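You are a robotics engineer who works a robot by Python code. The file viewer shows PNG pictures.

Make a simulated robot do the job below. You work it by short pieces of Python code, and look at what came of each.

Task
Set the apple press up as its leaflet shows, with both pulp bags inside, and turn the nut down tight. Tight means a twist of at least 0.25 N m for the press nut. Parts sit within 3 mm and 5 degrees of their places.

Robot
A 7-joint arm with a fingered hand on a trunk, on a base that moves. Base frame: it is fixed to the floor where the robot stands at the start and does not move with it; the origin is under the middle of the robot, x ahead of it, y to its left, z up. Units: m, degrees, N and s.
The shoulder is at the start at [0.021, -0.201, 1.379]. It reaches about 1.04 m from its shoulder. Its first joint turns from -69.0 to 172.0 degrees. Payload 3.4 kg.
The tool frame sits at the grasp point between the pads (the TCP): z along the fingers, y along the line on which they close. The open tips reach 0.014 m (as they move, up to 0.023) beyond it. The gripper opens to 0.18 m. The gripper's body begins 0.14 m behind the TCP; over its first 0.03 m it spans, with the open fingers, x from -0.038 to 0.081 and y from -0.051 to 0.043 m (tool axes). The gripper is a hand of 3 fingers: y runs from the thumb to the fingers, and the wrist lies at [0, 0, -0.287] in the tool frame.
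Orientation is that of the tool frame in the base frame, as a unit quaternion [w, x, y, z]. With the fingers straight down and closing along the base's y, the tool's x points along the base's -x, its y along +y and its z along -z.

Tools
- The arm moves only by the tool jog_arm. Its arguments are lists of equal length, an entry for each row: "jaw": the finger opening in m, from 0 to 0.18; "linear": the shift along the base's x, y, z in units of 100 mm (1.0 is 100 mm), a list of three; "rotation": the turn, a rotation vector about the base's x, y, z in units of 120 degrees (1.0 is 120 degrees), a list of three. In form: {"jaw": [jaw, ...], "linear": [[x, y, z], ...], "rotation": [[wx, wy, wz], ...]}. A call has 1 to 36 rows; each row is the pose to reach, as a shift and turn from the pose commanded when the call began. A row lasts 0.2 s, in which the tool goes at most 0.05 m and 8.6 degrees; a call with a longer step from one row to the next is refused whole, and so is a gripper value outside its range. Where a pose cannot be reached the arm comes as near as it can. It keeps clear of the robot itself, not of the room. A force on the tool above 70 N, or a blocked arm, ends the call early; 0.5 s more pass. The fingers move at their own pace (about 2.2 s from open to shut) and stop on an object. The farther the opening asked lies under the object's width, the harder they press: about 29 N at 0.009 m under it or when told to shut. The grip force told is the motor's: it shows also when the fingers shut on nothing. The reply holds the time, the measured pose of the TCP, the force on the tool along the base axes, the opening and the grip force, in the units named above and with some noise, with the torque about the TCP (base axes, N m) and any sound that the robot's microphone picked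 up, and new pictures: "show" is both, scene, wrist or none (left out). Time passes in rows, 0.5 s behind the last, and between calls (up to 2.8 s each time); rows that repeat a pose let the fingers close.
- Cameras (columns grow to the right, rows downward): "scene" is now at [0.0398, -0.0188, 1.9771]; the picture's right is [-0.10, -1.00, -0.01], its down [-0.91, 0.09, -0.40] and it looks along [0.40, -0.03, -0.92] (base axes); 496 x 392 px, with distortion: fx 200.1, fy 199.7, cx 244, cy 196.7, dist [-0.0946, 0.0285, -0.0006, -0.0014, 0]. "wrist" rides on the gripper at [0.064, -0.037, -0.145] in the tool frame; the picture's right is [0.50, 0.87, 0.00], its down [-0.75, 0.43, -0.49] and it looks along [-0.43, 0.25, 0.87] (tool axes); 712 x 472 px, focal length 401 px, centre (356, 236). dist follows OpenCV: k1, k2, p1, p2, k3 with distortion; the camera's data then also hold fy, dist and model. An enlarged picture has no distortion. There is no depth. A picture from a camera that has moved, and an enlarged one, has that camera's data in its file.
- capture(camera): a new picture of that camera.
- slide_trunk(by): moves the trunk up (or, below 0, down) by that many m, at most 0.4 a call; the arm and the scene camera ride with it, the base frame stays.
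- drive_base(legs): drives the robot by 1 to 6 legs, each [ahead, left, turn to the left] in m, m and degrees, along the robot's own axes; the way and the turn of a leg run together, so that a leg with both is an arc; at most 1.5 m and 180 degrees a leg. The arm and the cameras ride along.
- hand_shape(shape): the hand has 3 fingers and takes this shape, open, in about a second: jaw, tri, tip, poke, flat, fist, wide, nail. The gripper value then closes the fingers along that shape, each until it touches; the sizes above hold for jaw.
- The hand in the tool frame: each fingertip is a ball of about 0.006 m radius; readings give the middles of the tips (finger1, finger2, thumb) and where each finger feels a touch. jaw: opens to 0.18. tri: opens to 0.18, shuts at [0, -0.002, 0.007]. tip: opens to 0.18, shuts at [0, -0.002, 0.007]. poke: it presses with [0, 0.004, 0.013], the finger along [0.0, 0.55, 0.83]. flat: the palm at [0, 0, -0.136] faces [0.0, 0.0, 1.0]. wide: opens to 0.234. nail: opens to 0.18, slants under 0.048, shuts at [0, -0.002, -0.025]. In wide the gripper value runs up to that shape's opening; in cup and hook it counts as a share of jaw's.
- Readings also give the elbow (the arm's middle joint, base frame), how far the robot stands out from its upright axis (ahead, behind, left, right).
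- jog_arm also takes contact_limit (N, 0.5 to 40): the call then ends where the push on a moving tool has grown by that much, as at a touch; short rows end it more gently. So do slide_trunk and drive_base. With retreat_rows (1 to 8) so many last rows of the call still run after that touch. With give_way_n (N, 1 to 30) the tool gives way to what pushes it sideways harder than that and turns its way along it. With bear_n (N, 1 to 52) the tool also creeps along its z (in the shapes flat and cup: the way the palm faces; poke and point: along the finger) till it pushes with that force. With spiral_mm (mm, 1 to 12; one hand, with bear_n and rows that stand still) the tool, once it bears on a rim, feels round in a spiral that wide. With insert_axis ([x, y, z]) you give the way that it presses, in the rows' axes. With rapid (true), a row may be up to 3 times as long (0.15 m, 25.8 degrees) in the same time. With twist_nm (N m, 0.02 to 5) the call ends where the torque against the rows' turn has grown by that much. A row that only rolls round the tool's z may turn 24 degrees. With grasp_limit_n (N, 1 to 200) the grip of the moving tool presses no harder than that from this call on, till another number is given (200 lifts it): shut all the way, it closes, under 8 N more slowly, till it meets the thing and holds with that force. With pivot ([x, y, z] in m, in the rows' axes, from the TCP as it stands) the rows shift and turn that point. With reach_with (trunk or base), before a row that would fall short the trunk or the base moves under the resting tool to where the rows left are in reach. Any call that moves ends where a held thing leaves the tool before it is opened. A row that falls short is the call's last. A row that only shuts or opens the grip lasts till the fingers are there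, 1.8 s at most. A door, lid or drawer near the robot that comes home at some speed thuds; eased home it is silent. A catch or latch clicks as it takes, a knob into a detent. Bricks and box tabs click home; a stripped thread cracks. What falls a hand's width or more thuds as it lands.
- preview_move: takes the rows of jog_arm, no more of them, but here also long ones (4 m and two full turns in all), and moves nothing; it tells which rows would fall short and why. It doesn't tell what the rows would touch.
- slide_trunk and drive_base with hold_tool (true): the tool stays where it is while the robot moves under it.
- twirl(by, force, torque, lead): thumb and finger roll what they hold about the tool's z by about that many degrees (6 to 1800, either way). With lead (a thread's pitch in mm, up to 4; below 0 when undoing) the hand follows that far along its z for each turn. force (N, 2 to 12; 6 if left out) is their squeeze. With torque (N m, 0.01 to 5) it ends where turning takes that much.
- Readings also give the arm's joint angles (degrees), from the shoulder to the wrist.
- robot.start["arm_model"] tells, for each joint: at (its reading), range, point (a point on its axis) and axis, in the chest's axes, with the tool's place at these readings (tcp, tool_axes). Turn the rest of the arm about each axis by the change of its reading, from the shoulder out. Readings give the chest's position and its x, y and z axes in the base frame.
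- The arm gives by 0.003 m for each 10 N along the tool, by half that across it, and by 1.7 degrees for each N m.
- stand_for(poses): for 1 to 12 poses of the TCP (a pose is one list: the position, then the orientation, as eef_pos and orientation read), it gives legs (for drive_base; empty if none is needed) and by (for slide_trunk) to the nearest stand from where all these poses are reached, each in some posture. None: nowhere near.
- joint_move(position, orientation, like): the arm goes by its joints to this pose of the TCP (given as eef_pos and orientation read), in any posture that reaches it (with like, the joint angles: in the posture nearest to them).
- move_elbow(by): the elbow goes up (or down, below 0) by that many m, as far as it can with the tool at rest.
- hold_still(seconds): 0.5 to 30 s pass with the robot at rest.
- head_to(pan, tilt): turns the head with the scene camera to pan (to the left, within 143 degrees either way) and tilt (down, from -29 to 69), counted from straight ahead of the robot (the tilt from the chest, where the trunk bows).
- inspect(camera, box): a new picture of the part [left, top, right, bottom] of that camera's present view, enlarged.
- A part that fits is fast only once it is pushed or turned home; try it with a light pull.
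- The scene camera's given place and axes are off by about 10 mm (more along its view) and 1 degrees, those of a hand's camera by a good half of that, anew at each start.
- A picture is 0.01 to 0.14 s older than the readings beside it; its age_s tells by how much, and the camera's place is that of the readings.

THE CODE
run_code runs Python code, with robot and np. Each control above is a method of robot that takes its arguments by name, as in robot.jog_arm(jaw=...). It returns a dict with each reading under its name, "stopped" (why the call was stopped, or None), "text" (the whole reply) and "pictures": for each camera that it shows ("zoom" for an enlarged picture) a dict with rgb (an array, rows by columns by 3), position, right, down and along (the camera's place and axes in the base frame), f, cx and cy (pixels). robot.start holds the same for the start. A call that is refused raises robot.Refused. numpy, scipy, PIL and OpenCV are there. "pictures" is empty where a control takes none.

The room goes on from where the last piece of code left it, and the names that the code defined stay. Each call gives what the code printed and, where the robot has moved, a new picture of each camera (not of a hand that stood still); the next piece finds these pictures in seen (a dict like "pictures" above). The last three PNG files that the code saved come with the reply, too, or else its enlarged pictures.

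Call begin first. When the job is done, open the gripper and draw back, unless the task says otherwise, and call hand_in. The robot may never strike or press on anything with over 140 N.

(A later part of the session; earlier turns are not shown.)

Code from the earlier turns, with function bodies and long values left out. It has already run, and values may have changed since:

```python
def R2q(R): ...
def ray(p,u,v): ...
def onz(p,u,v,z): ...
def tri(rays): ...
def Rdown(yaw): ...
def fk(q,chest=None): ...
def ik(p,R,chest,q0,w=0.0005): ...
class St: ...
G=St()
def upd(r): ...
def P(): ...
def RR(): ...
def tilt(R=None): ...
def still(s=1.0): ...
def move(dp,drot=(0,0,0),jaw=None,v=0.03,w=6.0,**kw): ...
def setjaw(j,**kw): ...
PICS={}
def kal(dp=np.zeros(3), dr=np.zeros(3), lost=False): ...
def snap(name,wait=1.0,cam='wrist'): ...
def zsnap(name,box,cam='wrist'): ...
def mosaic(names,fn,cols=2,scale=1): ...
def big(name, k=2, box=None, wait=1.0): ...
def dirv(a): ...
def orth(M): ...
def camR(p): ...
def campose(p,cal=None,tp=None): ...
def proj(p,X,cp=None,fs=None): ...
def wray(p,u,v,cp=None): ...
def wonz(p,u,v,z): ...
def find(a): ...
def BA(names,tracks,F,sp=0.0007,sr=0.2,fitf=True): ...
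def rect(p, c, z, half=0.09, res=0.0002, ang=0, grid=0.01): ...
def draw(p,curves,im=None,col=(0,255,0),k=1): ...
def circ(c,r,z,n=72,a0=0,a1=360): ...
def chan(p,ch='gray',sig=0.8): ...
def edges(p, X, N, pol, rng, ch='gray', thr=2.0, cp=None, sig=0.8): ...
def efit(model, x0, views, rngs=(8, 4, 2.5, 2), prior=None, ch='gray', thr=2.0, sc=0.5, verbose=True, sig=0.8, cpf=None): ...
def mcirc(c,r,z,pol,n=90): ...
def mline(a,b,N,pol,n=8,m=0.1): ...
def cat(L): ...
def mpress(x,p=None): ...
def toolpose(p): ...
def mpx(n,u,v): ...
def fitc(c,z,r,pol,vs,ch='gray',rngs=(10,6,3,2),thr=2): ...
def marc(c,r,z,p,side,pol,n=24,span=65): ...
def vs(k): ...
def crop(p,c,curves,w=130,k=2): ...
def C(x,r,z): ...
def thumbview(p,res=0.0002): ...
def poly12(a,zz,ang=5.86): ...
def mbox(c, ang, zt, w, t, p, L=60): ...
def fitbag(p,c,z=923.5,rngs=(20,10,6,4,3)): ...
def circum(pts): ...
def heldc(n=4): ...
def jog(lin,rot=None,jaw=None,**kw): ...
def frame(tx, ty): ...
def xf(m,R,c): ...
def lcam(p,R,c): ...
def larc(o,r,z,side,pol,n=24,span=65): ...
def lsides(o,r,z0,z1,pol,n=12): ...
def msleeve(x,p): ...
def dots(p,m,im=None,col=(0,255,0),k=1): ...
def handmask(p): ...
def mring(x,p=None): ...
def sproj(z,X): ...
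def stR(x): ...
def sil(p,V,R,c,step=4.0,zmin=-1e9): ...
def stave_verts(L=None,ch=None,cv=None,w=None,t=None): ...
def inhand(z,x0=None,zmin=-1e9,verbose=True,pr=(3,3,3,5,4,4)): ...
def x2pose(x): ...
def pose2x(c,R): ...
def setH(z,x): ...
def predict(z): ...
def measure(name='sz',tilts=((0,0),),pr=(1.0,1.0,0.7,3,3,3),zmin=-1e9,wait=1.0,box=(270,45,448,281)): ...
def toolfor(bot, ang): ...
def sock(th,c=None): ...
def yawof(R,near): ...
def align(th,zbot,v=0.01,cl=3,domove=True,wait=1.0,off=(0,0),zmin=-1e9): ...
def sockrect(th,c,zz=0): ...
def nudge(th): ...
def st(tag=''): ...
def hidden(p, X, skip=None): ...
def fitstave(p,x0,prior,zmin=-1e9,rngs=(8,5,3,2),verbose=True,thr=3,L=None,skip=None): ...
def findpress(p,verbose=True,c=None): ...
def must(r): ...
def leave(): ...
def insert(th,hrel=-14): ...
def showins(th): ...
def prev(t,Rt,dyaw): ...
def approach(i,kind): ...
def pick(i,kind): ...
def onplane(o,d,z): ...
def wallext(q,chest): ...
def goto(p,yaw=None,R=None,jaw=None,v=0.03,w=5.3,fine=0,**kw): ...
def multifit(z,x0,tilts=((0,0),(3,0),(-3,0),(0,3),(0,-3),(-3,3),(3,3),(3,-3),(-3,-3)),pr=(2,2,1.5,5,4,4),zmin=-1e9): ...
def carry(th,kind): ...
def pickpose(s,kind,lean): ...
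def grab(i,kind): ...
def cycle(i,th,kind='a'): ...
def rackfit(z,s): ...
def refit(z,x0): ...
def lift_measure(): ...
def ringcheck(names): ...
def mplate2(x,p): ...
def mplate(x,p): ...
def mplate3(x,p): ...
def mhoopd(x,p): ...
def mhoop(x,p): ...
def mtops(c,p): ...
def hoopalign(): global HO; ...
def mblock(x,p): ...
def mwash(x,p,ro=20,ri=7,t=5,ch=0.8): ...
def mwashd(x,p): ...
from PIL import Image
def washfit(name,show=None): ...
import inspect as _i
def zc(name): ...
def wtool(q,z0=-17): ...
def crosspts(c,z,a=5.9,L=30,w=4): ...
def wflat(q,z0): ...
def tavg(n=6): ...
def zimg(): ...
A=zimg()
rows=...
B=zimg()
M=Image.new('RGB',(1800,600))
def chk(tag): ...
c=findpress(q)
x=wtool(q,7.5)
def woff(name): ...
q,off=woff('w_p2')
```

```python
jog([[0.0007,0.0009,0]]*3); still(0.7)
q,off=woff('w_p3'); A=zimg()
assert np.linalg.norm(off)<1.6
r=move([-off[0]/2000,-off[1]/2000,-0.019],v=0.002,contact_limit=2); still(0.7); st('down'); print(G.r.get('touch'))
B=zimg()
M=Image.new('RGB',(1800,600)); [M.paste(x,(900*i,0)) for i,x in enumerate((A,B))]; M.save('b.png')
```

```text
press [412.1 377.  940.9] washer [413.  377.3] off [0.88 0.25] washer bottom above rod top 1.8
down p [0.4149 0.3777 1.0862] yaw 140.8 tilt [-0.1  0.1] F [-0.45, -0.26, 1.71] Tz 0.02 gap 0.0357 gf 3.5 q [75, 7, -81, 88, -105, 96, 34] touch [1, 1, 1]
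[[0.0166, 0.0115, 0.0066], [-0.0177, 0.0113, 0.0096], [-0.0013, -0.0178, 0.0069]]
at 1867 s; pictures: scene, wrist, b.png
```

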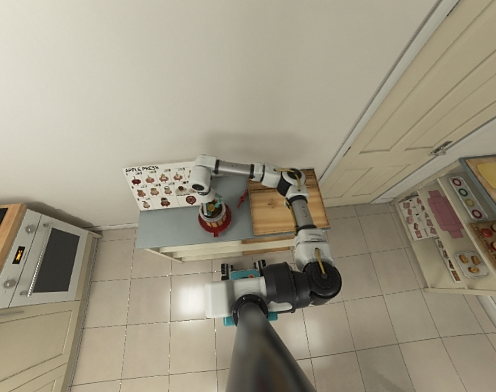

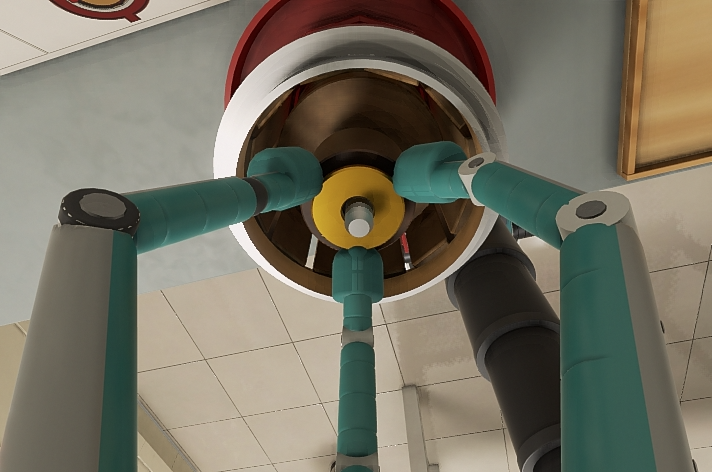

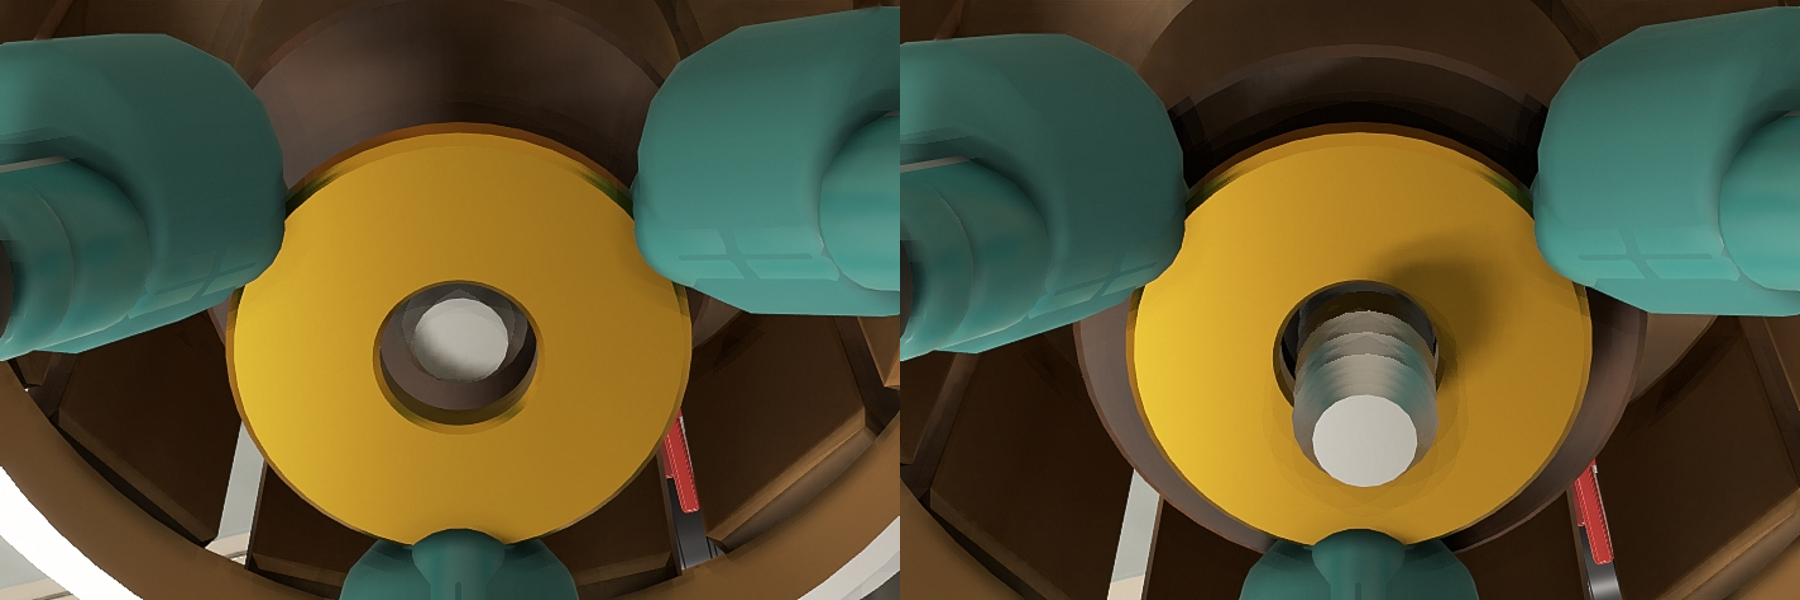

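```python
jog([[0,0,0.001]]*3)
r=setjaw(0.05); still(0.7); st('open')
r=move([0,0,0.03],v=0.006)
if r['stopped']: goto([0.4131,0.3771,1.117],yaw=140.9,v=0.006)
setjaw(0.08); still(1.0); st('up')
q=big('w_p4',k=2,wait=0.7); Image.fromarray(q['rgb']).save('a.png')
c=findpress(q)
x=efit(lambda x,q: mwash(x,q,19.7,7.3,4),np.array([c[0],c[1],1074,0,0]),[q],rngs=(8,4,3,2)); print(x[:3]-c)
```

```text
open p [0.4152 0.3778 1.0864] yaw 140.8 tilt [0.  0.1] F [0.0, 0.07, -0.1] Tz -0.01 gap 0.0501 gf 0.1 q [75, 7, -81, 88, -105, 96, 34]  
up p [0.415  0.3767 1.1174] yaw 140.8 tilt [0.  0.1] F [-0.2, -0.08, 0.03] Tz 0.01 gap 0.079 gf 0.0 q [78, 6, -79, 88, -103, 99, 34]  
fit [413.07 376.59 940.88] n 67/131 med 0.10 in 1.00
fit [ 413.77  376.47 1072.41   -1.38    1.25] n 100/100 med 0.30 in 0.81
[  0.7014  -0.1218 131.5306]
at 1874 s; pictures: scene, wrist, a.png
```

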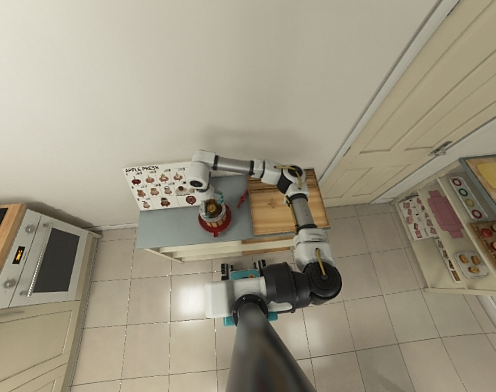

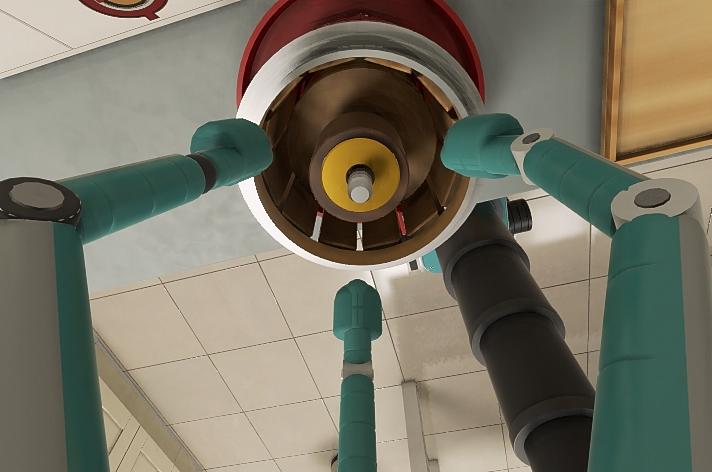

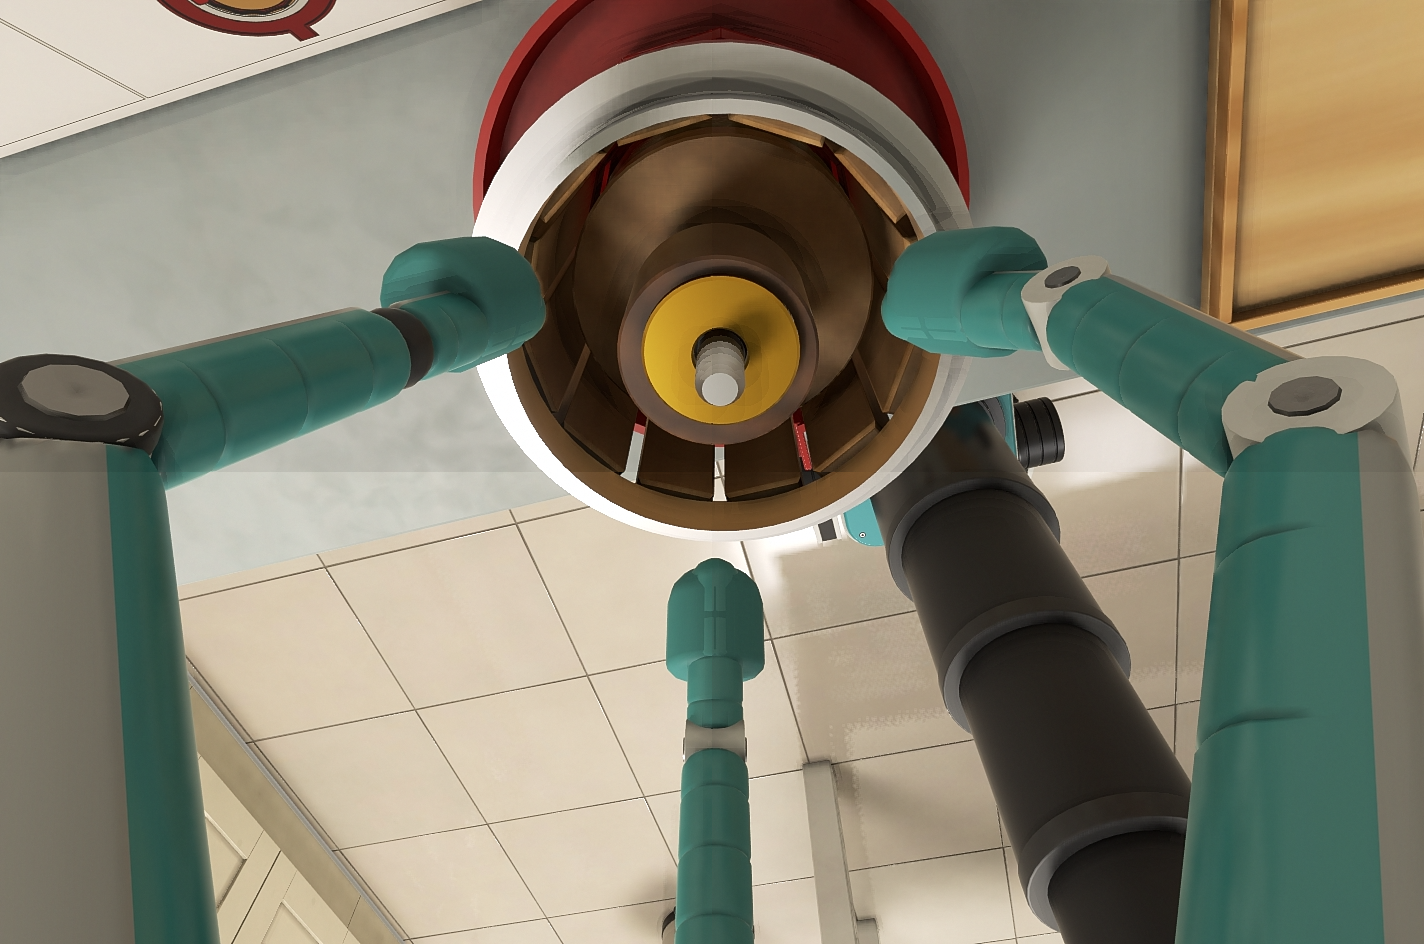

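```python
print([k for k in PICS.keys()][:80])
must(goto([0.4131,0.3771,1.15],yaw=140.9,v=0.012))
must(goto([0.5445,0.219,1.15],yaw=125,v=0.02))
must(goto([0.5445,0.219,0.955],yaw=125,v=0.02)); still(1.0); st('over nut')
q1=big('n_1',k=2,wait=0.7); Image.fromarray(q1['rgb']).save('a.png')
must(goto([0.5445,0.219,0.955],yaw=185,v=0.02)); still(1.0); st('over nut')
q2=big('n_2',k=2,wait=0.7); Image.fromarray(q2['rgb']).save('b.png')
```

```text
['s1', 's2', 's3', 's4', 'c0', 'c1', 'c2', 'c3', 'c4', 'c5', 'c6', 'c7', 'c8', 't1', 't2', 't3', 't4', 't5', 't6', 't7', 't8', 'h90', 'h40', 'h20', 'z', 'b1', 'b2', 'b3', 'b4', 'tmp', 'b5', 'b6', 'b7', 'b8', 'b9', 'b10', 'b11', 'b12', 'sl1', 'sl2', 'sl3', 'sl4', 'sl5', 'lf', 'st', 'z1', 'z2', 'z3', 'sz', 'pr', 'rack', 'r1', 'r2', 'pl1', 'pl2', 'hp1', 'hp2', 'hp3', 'hp4', 'hp5', 'hp6', 'hp7', 'bl1', 'bl2', 'bl3', 'bl4', 'w1', 'w2', 'w3', 'w4', 'w5', 'w_d1', 'w_d3', 'w_d4', 'w_h1', 'w_h2', 'w_h3', 'w_f1', 'nail55', 'nail46']
over nut p [0.544  0.2186 0.9549] yaw 125.1 tilt [ 0.2 -0.2] F [-0.02, 0.09, -0.06] Tz 0.0 gap 0.079 gf 0.1 q [68, 24, -85, 77, -109, 82, 24]  
over nut p [0.5445 0.2185 0.9563] yaw 184.8 tilt [-0.1  0.2] F [-0.08, 0.1, 0.18] Tz 0.0 gap 0.079 gf 0.1 q [71, 24, -89, 77, -106, 79, -35]
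at 1891 s; pictures: scene, wrist, a.png, b.png
```

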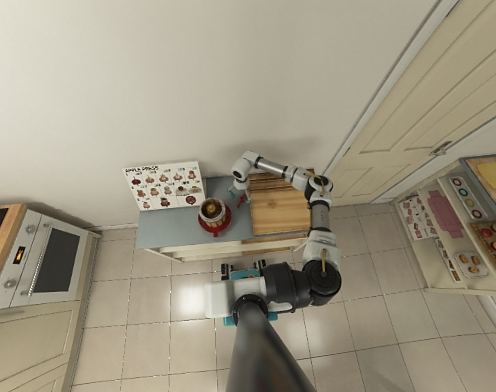

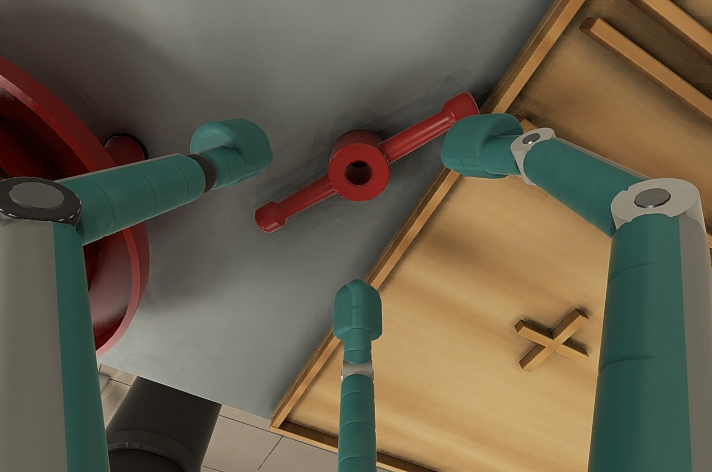

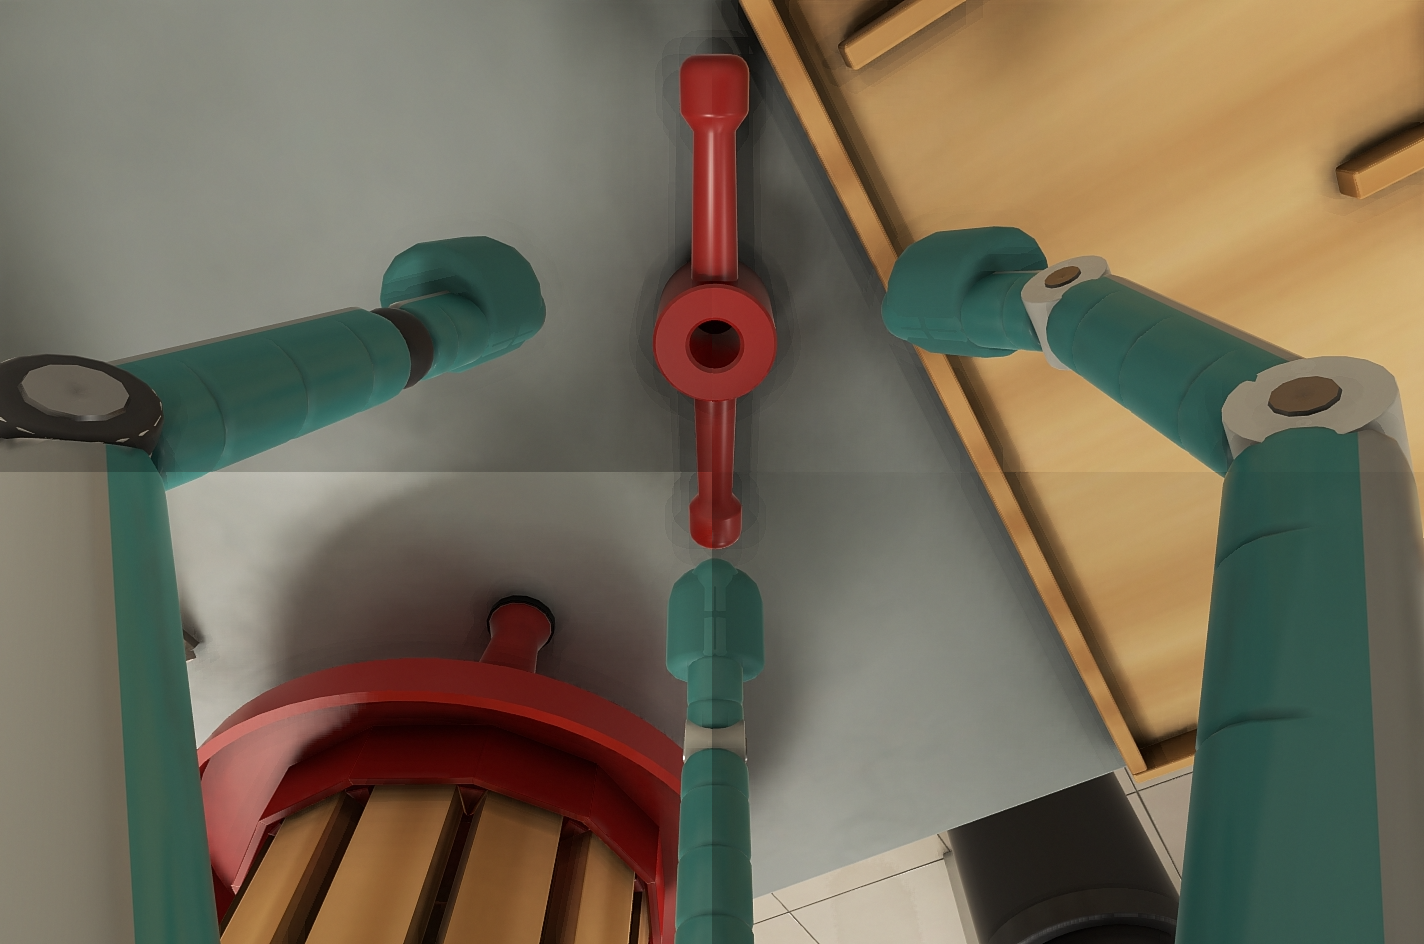

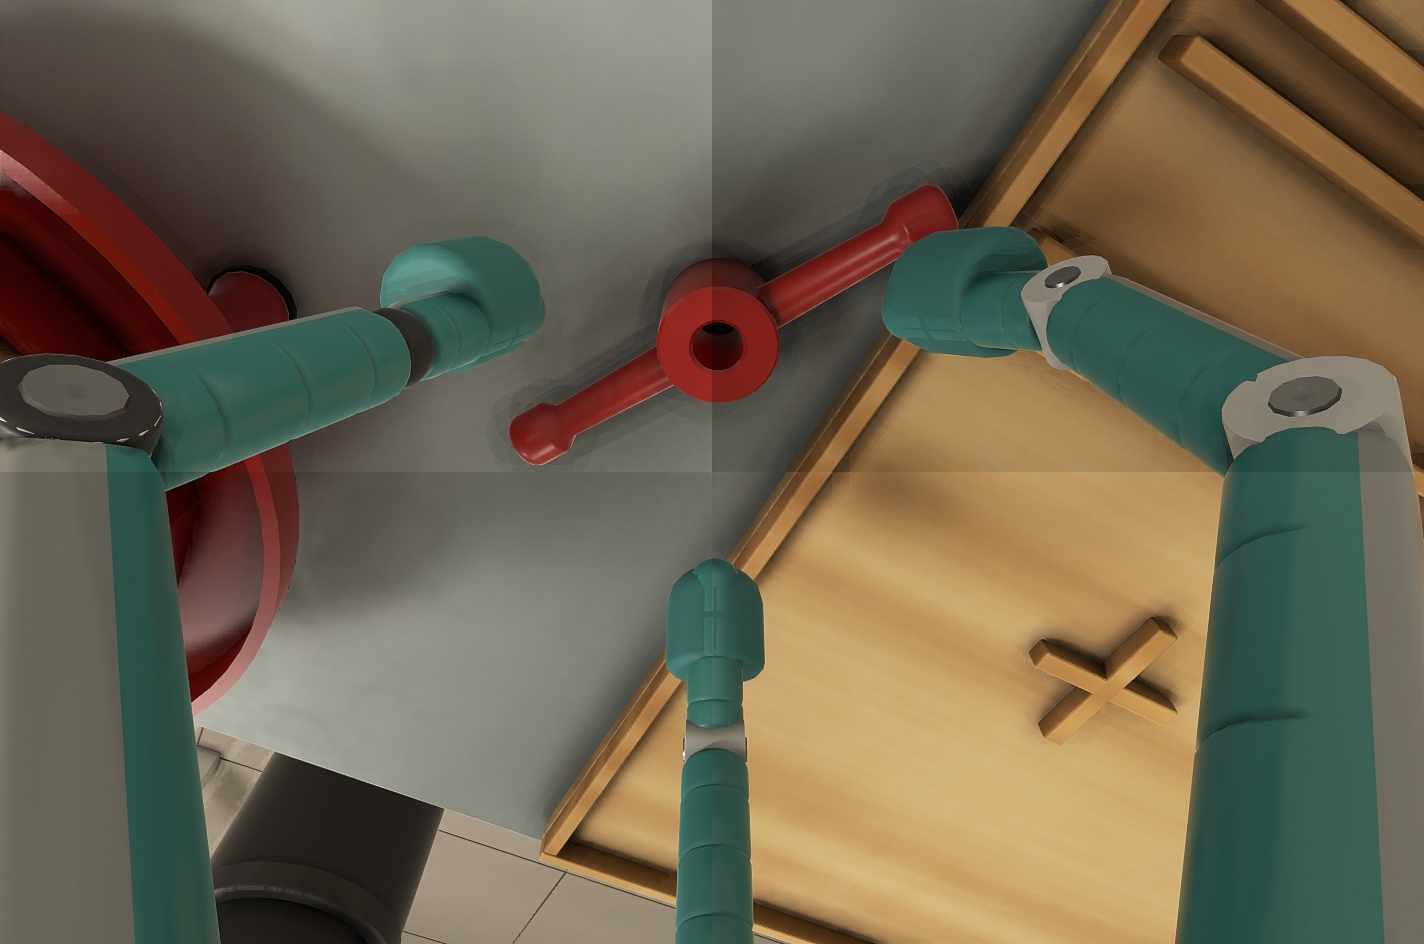

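```python
p=PICS['lf']; print(p['rgb'].shape); Image.fromarray(p['rgb']).save('a.png')
import os; print(sorted(os.listdir('.'))[:60])
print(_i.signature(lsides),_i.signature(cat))
m=mwash(np.array([544.5,219,904,0,0]),PICS['n_1'],16,7,4); print(type(m),[np.shape(a) for a in m])
for nm,pts in (('n_1',[(715,54),(716,548),(715,344)]),('n_2',[(947,207),(522,446),(717,345)])):
    for z in (0.890,0.895,0.900,0.904):
        print(nm,z,[np.round(wonz(PICS[nm],u,v,z)*1000,1).tolist() for u,v in pts])
```

```text
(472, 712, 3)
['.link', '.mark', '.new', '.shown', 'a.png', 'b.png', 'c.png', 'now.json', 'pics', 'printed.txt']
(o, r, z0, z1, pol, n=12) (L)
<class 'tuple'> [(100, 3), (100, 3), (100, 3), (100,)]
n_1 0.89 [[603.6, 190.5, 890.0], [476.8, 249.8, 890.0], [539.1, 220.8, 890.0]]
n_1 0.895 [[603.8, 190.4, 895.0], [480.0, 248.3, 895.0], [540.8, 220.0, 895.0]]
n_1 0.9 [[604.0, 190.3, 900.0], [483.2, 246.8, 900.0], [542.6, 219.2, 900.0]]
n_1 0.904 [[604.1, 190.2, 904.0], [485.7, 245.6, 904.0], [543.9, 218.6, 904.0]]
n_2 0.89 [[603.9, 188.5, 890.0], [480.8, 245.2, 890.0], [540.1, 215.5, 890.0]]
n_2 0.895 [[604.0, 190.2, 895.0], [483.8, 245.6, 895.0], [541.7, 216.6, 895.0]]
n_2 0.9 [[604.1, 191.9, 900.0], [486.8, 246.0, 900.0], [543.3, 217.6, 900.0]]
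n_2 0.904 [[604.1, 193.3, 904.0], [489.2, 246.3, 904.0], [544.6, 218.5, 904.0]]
at 1891 s; pictures: a.png
```

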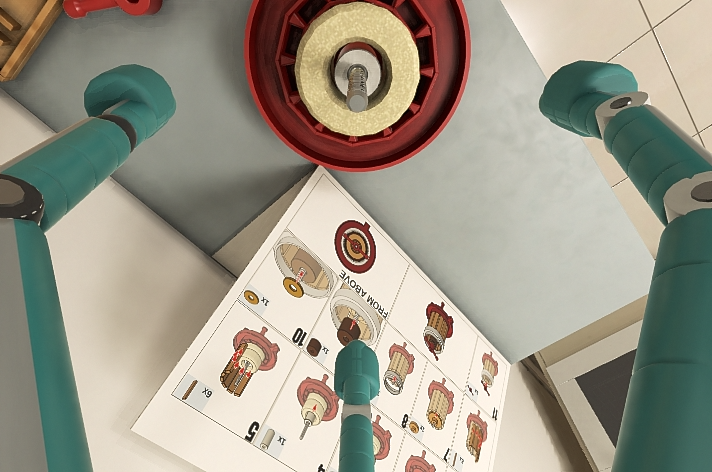

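```python
must(goto([0.5445,0.219,1.16],yaw=125,v=0.025))
must(goto([0.40,0.42,1.17],yaw=50,v=0.02)); still(1.5); st('look')
q=snap('lf2',0.5); Image.fromarray(q['rgb']).save('a.png')
```

```text
look p [0.4    0.4191 1.1709] yaw 50.1 tilt [-0.   0.1] F [-0.16, 0.05, -0.06] Tz -0.01 gap 0.079 gf 0.0 q [83, 0, -78, 83, -99, 101, 128]
at 1902 s; pictures: scene, wrist, a.png
```

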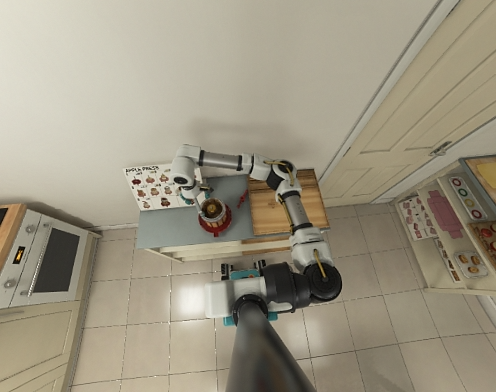

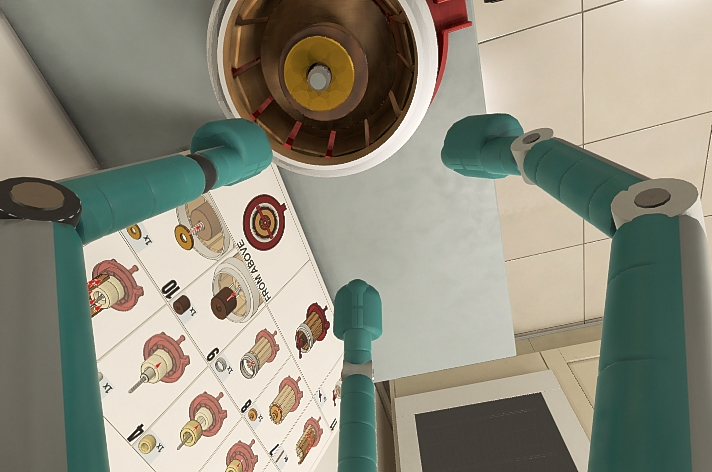

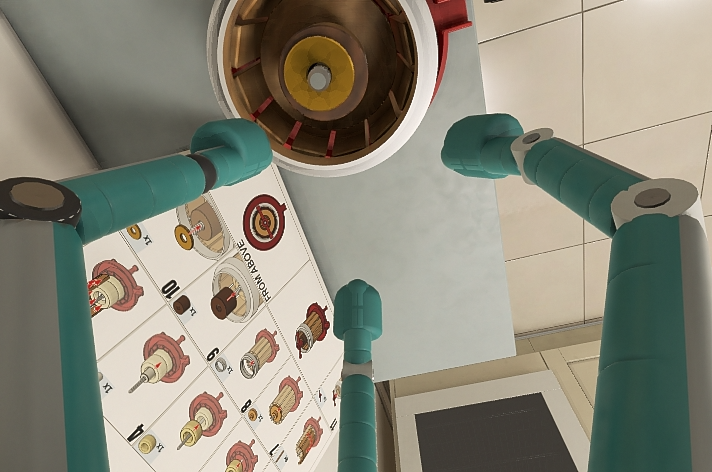

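```python
must(goto([0.40,0.50,1.15],yaw=65,v=0.02)); still(1.5); st('look')
import cv2
q=snap('lf3',0.5)
# leaflet plane
o=np.array([0.504,0.437,0.877]); up=np.array([0.655,0.455,1.105])-o; up/=np.linalg.norm(up); le=np.array([-np.sin(np.radians(6)),np.cos(np.radians(6)),0]); 
def rect(l0,l1,u0,u1,s=6000):
    cs=np.array([o+le*l+up*u for l in(l0,l1) for u in(u0,u1)]); uv=np.array([np.ravel(proj(q,c)) for c in cs])
    b=[max(0,int(uv[:,0].min())-3),max(0,int(uv[:,1].min())-3),min(712,int(uv[:,0].max())+3),min(472,int(uv[:,1].max())+3)]
    z=robot.inspect(camera='wrist',box=b)['pictures']['zoom']
    W=int((l1-l0)*s);H=int((u1-u0)*s)
    def pj(X):
        d=X-np.array(z['position']); return [z['cx']+z['f']*d@z['right']/(d@z['along']), z['cy']+z['f']*d@z['down']/(d@z['along'])]
    src=np.float32([pj(o+le*l1+up*u1),pj(o+le*l0+up*u1),pj(o+le*l0+up*u0),pj(o+le*l1+up*u0)])
    Hm=cv2.getPerspectiveTransform(src,np.float32([[0,0],[W,0],[W,H],[0,H]]))
    return cv2.warpPerspective(np.ascontiguousarray(z['rgb']),Hm,(W,H),flags=cv2.INTER_CUBIC)
Image.fromarray(rect(0.14,0.41,0.0,0.10)).save('a.png')
Image.fromarray(rect(0.0,0.14,0.0,0.10)).save('b.png')
```

```text
look p [0.399  0.5003 1.1481] yaw 64.7 tilt [-0.   0.3] F [-0.15, -0.22, -0.02] Tz -0.01 gap 0.079 gf 0.0 q [83, -12, -81, 68, -101, 97, 110]
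at 1906 s; pictures: scene, wrist, a.png, b.png
```

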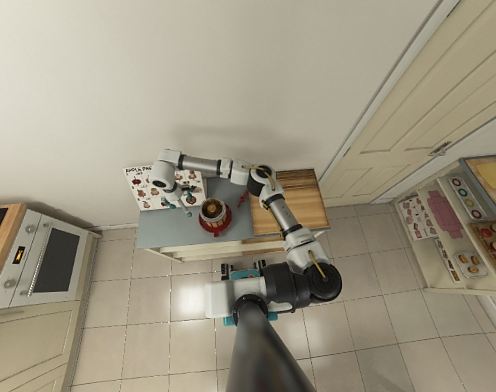

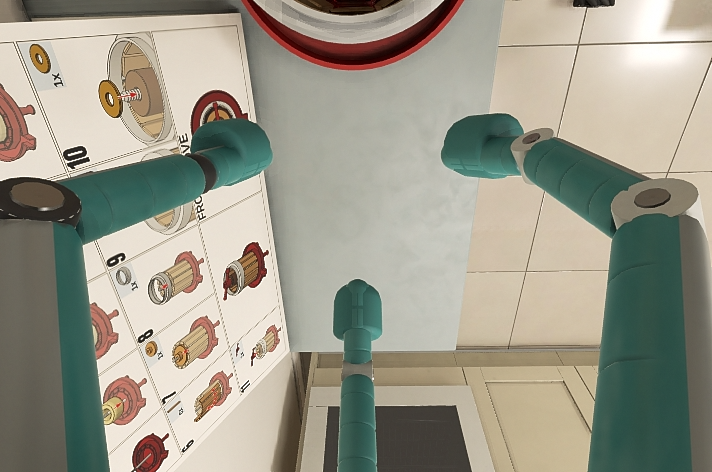

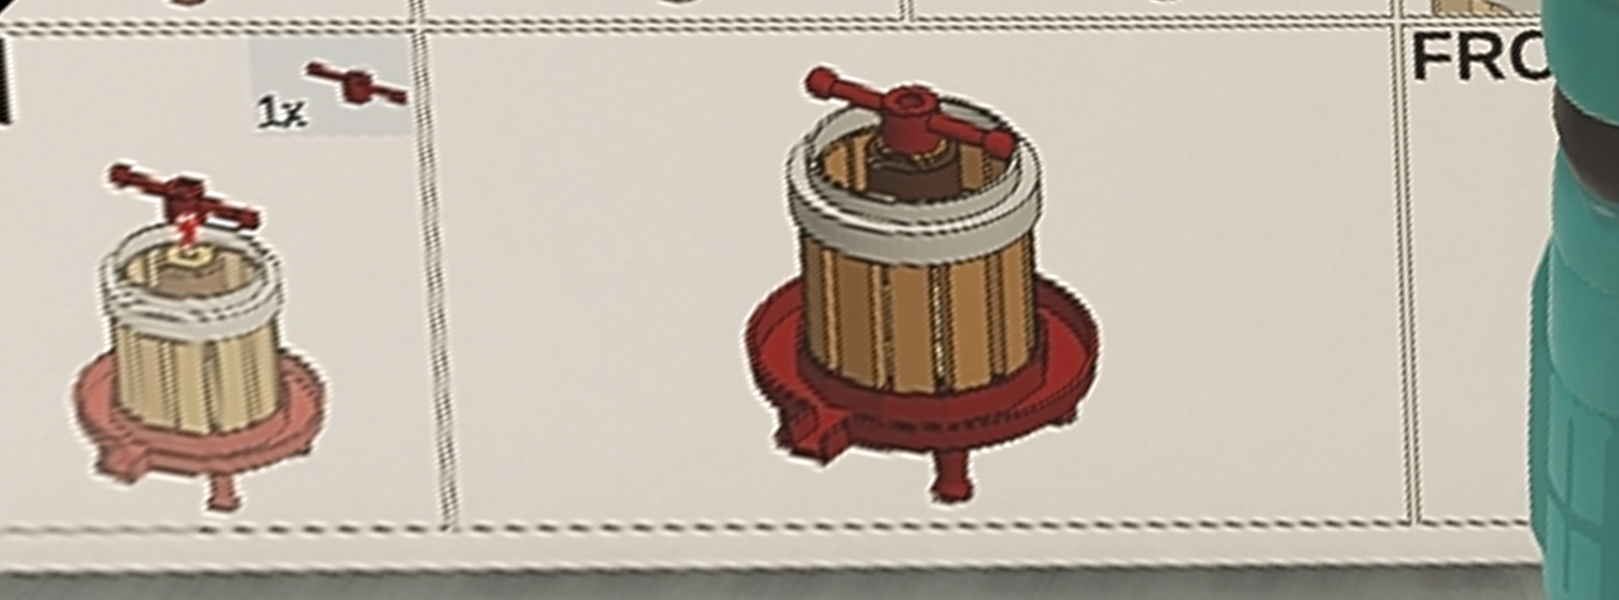

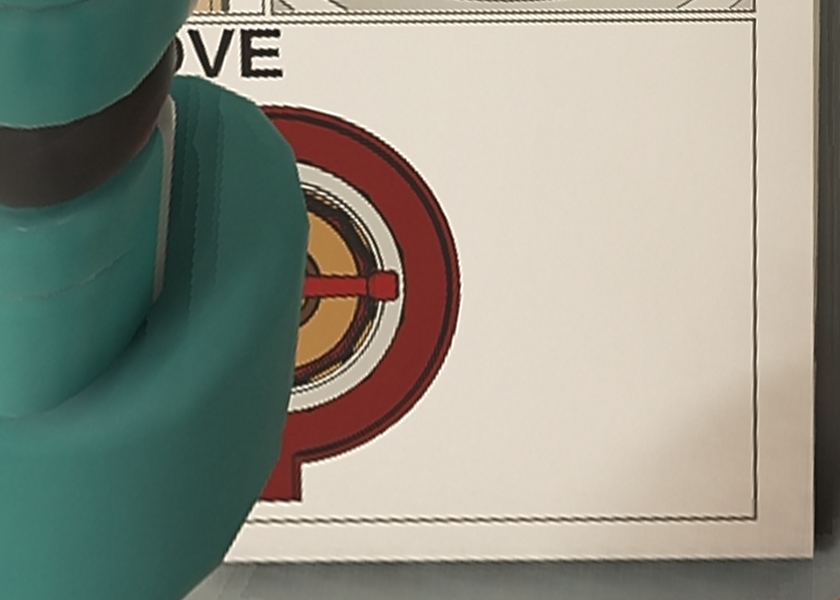

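```python
must(goto([0.42,0.38,1.17],yaw=110,v=0.025))
must(goto([0.5443,0.2186,1.15],yaw=215,v=0.025))
setjaw(0.05)
must(goto([0.5443,0.2186,0.935],yaw=215,v=0.02)); still(1.0); st('over nut')
q3=big('n_3',k=2,wait=0.7)
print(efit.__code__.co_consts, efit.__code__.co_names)
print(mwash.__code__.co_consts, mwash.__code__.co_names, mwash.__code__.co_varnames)
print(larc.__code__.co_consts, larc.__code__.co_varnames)
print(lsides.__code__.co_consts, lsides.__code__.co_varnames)
m=mwash(np.array([544.3,218.6,904.5,0,0]),q3,16,7,27)
print(m[3]); print(np.round(m[0][::6],4))
im=dots(q3,m); Image.fromarray(np.array(im)).crop((412,150,1012,550)).resize((1500,1000),Image.LANCZOS).save('a.png')
```

```text
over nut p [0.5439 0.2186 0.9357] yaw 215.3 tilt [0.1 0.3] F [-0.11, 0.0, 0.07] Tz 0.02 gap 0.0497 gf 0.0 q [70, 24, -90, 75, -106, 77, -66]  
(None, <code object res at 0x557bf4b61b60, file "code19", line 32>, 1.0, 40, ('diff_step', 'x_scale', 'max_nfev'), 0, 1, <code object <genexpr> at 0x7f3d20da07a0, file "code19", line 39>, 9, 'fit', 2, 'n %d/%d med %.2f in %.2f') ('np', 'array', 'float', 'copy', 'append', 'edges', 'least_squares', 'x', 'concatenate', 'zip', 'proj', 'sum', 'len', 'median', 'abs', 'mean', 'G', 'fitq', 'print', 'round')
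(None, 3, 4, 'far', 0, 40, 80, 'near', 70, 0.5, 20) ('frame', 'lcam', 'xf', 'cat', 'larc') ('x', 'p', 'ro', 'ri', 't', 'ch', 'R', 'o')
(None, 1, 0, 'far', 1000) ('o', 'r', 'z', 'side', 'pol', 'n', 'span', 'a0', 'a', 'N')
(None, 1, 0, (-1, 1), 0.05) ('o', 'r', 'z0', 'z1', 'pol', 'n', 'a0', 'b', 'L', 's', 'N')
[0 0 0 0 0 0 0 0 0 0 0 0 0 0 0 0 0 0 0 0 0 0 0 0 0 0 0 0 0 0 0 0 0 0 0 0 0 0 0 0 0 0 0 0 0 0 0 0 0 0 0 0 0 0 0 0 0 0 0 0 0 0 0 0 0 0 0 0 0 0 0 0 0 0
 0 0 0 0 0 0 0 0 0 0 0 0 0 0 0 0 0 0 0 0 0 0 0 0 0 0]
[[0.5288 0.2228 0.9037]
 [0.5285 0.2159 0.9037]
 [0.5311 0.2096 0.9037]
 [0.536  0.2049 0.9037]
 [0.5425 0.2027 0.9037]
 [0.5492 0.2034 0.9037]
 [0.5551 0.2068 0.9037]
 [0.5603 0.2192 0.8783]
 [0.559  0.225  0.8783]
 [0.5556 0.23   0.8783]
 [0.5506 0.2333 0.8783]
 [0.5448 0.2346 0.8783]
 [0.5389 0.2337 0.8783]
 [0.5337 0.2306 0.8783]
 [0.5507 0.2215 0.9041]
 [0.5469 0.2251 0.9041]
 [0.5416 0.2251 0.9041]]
at 1923 s; pictures: scene, wrist, a.png
```

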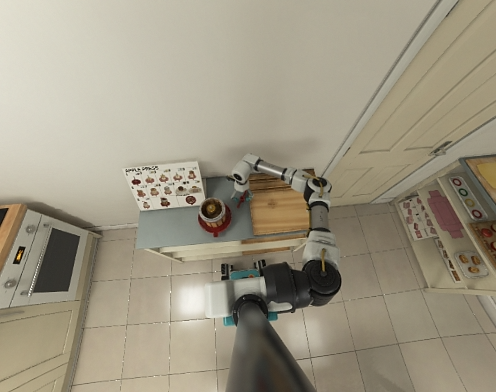

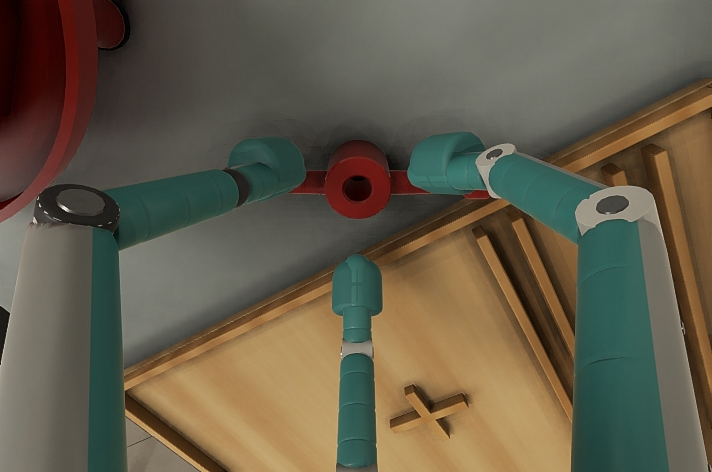

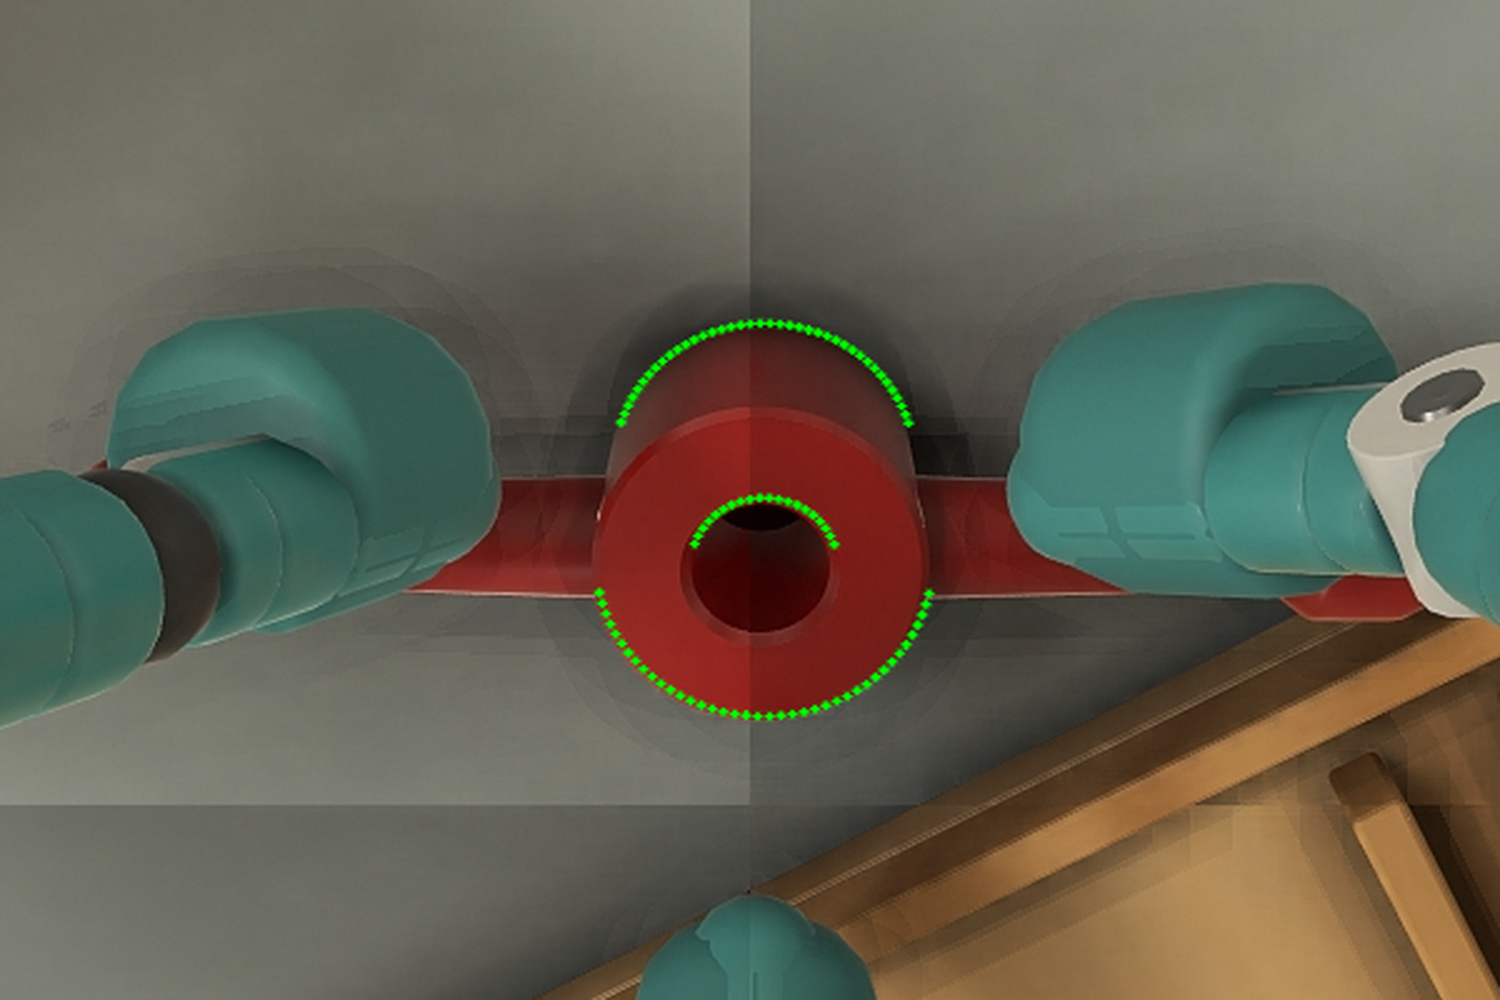

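```python
def mnut(x,p): return mwash(x,p,16.0,6.9,26.5)
x=efit(lambda x,q: mnut(np.array([x[0],x[1],x[2],0,0]),q),np.array([544.3,218.6,904.5]),[q3,PICS['n_2']],rngs=(5,3,2))
r=goto([x[0]/1000,x[1]/1000,0.9025],yaw=215,v=0.003,contact_limit=3); still(1.0); st('down'); print(G.r.get('touch'))
q4=big('n_4',k=2,wait=0.5); A=zimg()
def ntool(q,z0):
    tp=toolpose(q)
    x=efit(mnut,np.array([tp[0][0]*1000,tp[0][1]*1000,tp[0][2]*1000-z0,0,0]),[q],rngs=(8,4,3,2),verbose=False)
    print('nut',np.round(x,1),'in tool',np.round(tp[1].T@(x[:3]-tp[0]*1000),2),G.fitq); return x
ntool(q4,-2)
r=setjaw(0.035,grasp_limit_n=6); still(0.7); st('35'); print(G.r.get('touch'))
B=zimg()
M=Image.new('RGB',(1800,600)); [M.paste(x,(900*i,0)) for i,x in enumerate((A,B))]; M.save('b.png')
```

```text
fit [543.76 217.88 903.32] n 184/200 med 0.42 in 0.67
down p [0.5438 0.2175 0.9011] yaw 214.9 tilt [0. 0.] F [-0.07, 0.12, 0.45] Tz -0.01 gap 0.0497 gf 0.0 q [67, 22, -91, 72, -108, 74, -67]  
None
nut [544.2 219.1 905.9  -0.3  -1.4] in tool [ 1.15  0.06 -4.43] (87, 100, 0.27042776874419727, 0.8275862068965517)
35 p [0.5438 0.2178 0.9011] yaw 215.0 tilt [0. 0.] F [0.23, 0.24, 0.18] Tz -0.01 gap 0.0339 gf 1.1 q [67, 22, -91, 72, -108, 74, -67] touch [1, 0, 0]
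[[0.0148, 0.0122, 0.004], None, None]
at 1931 s; pictures: scene, wrist, b.png
```

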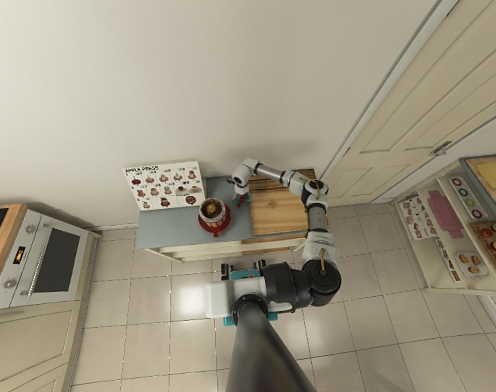

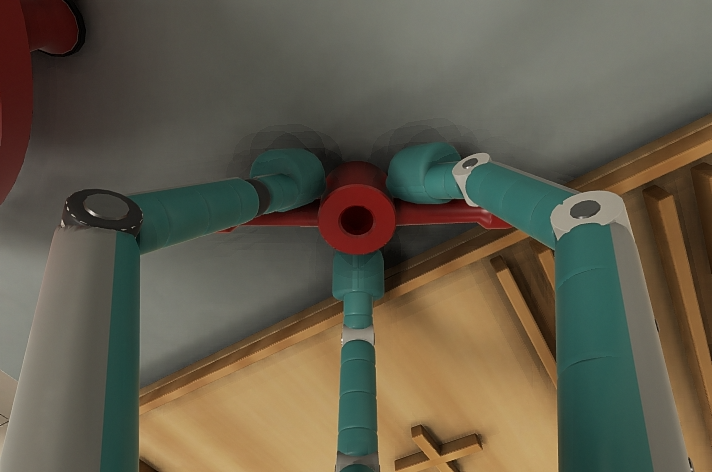

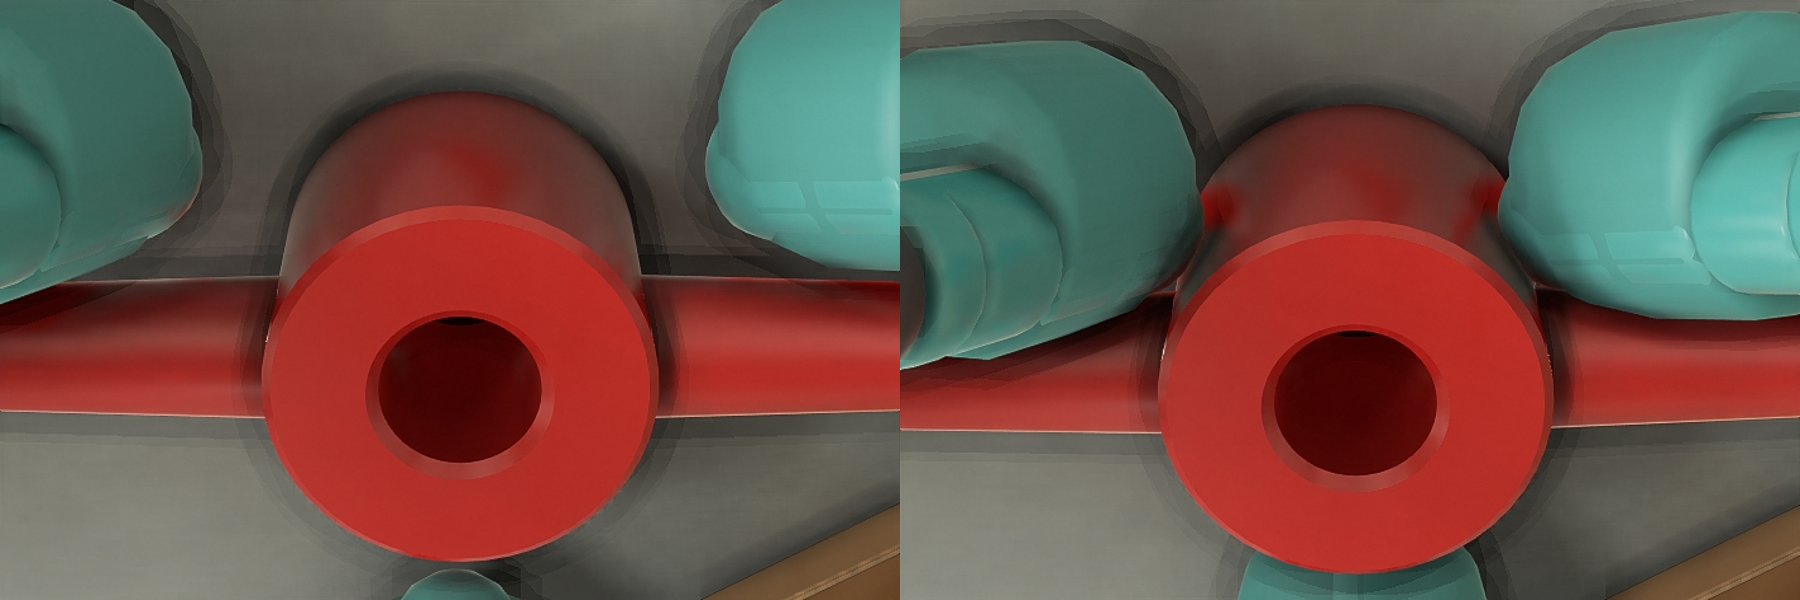

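```python
r=setjaw(0.029,grasp_limit_n=6); still(0.7); st('29'); tavg(3); A=zimg()
r=setjaw(0.022,grasp_limit_n=10); still(0.7); st('22'); tavg(3); B=zimg()
q=big('n_5',k=2,wait=0.5); ntool(q,-4)
must(jog([[0,0,0.002],[0,0,0.004],[0,0,0.006],[0,0,0.006]])); still(1.5); st('lift'); tavg(3); Cc=zimg()
q=big('n_6',k=2,wait=0.5); ntool(q,-4)
still(15); st('15'); tavg(3); D=zimg()
M=Image.new('RGB',(1800,1200)); [M.paste(x,(900*(i%2),600*(i//2))) for i,x in enumerate((A,B,Cc,D))]; M.save('b.png')
```

```text
29 p [0.5438 0.2177 0.9012] yaw 215.0 tilt [0. 0.] F [0.47, 0.17, 0.16] Tz 0.02 gap 0.0292 gf 2.3 q [67, 22, -91, 72, -108, 74, -67] touch [1, 1, 1]
touch [[13.7, 8.9, 5.7], [-14.1, 7.7, 7.0], [-1.9, -16.6, 5.0]] ball [[17.3, 9.8, 6.4], [-18.0, 11.2, 7.0], [0.0, -19.5, 6.2]] gap 0.0308 gf 4.1
22 p [0.5441 0.2178 0.9011] yaw 215.0 tilt [0. 0.] F [0.29, -0.19, 0.06] Tz -0.03 gap 0.03 gf 6.5 q [67, 22, -91, 72, -108, 74, -67] touch [1, 1, 1]
touch [[13.0, 7.8, 6.0], [-13.8, 8.3, 7.2], [-0.6, -15.0, 5.8]] ball [[16.7, 9.9, 7.1], [-17.3, 10.8, 7.2], [0.2, -18.6, 5.9]] gap 0.0301 gf 6.8
nut [544.2 217.6 906.4  -0.8  -2.2] in tool [-0.54  0.63 -4.24] (95, 100, 0.335339774032423, 0.9157894736842105)
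lift p [0.544  0.2174 0.9083] yaw 215.0 tilt [0. 0.] F [0.05, -0.11, -2.26] Tz -0.02 gap 0.0298 gf 9.8 q [68, 23, -91, 73, -107, 75, -67] touch [1, 1, 1]
touch [[12.8, 8.1, 6.3], [-13.5, 7.7, 5.8], [-0.7, -15.0, 5.8]] ball [[16.7, 9.9, 7.1], [-17.0, 11.8, 6.1], [0.2, -18.6, 5.9]] gap 0.0298 gf 9.9
nut [543.3 217.7 912.6  -0.7  -2. ] in tool [-0.44  0.55 -4.3 ] (96, 100, 0.29645825070728604, 0.8854166666666666)
15 p [0.544  0.2173 0.9083] yaw 215.0 tilt [0. 0.] F [-0.04, 0.02, -2.1] Tz -0.02 gap 0.0298 gf 9.9 q [68, 23, -91, 73, -107, 75, -67] touch [1, 1, 1]
touch [[12.9, 7.9, 6.0], [-14.1, 8.1, 6.0], [-0.8, -14.8, 5.9]] ball [[16.7, 9.9, 7.1], [-17.0, 11.8, 6.1], [0.2, -18.6, 5.9]] gap 0.0298 gf 9.7
at 1959 s; pictures: scene, wrist, b.png
```

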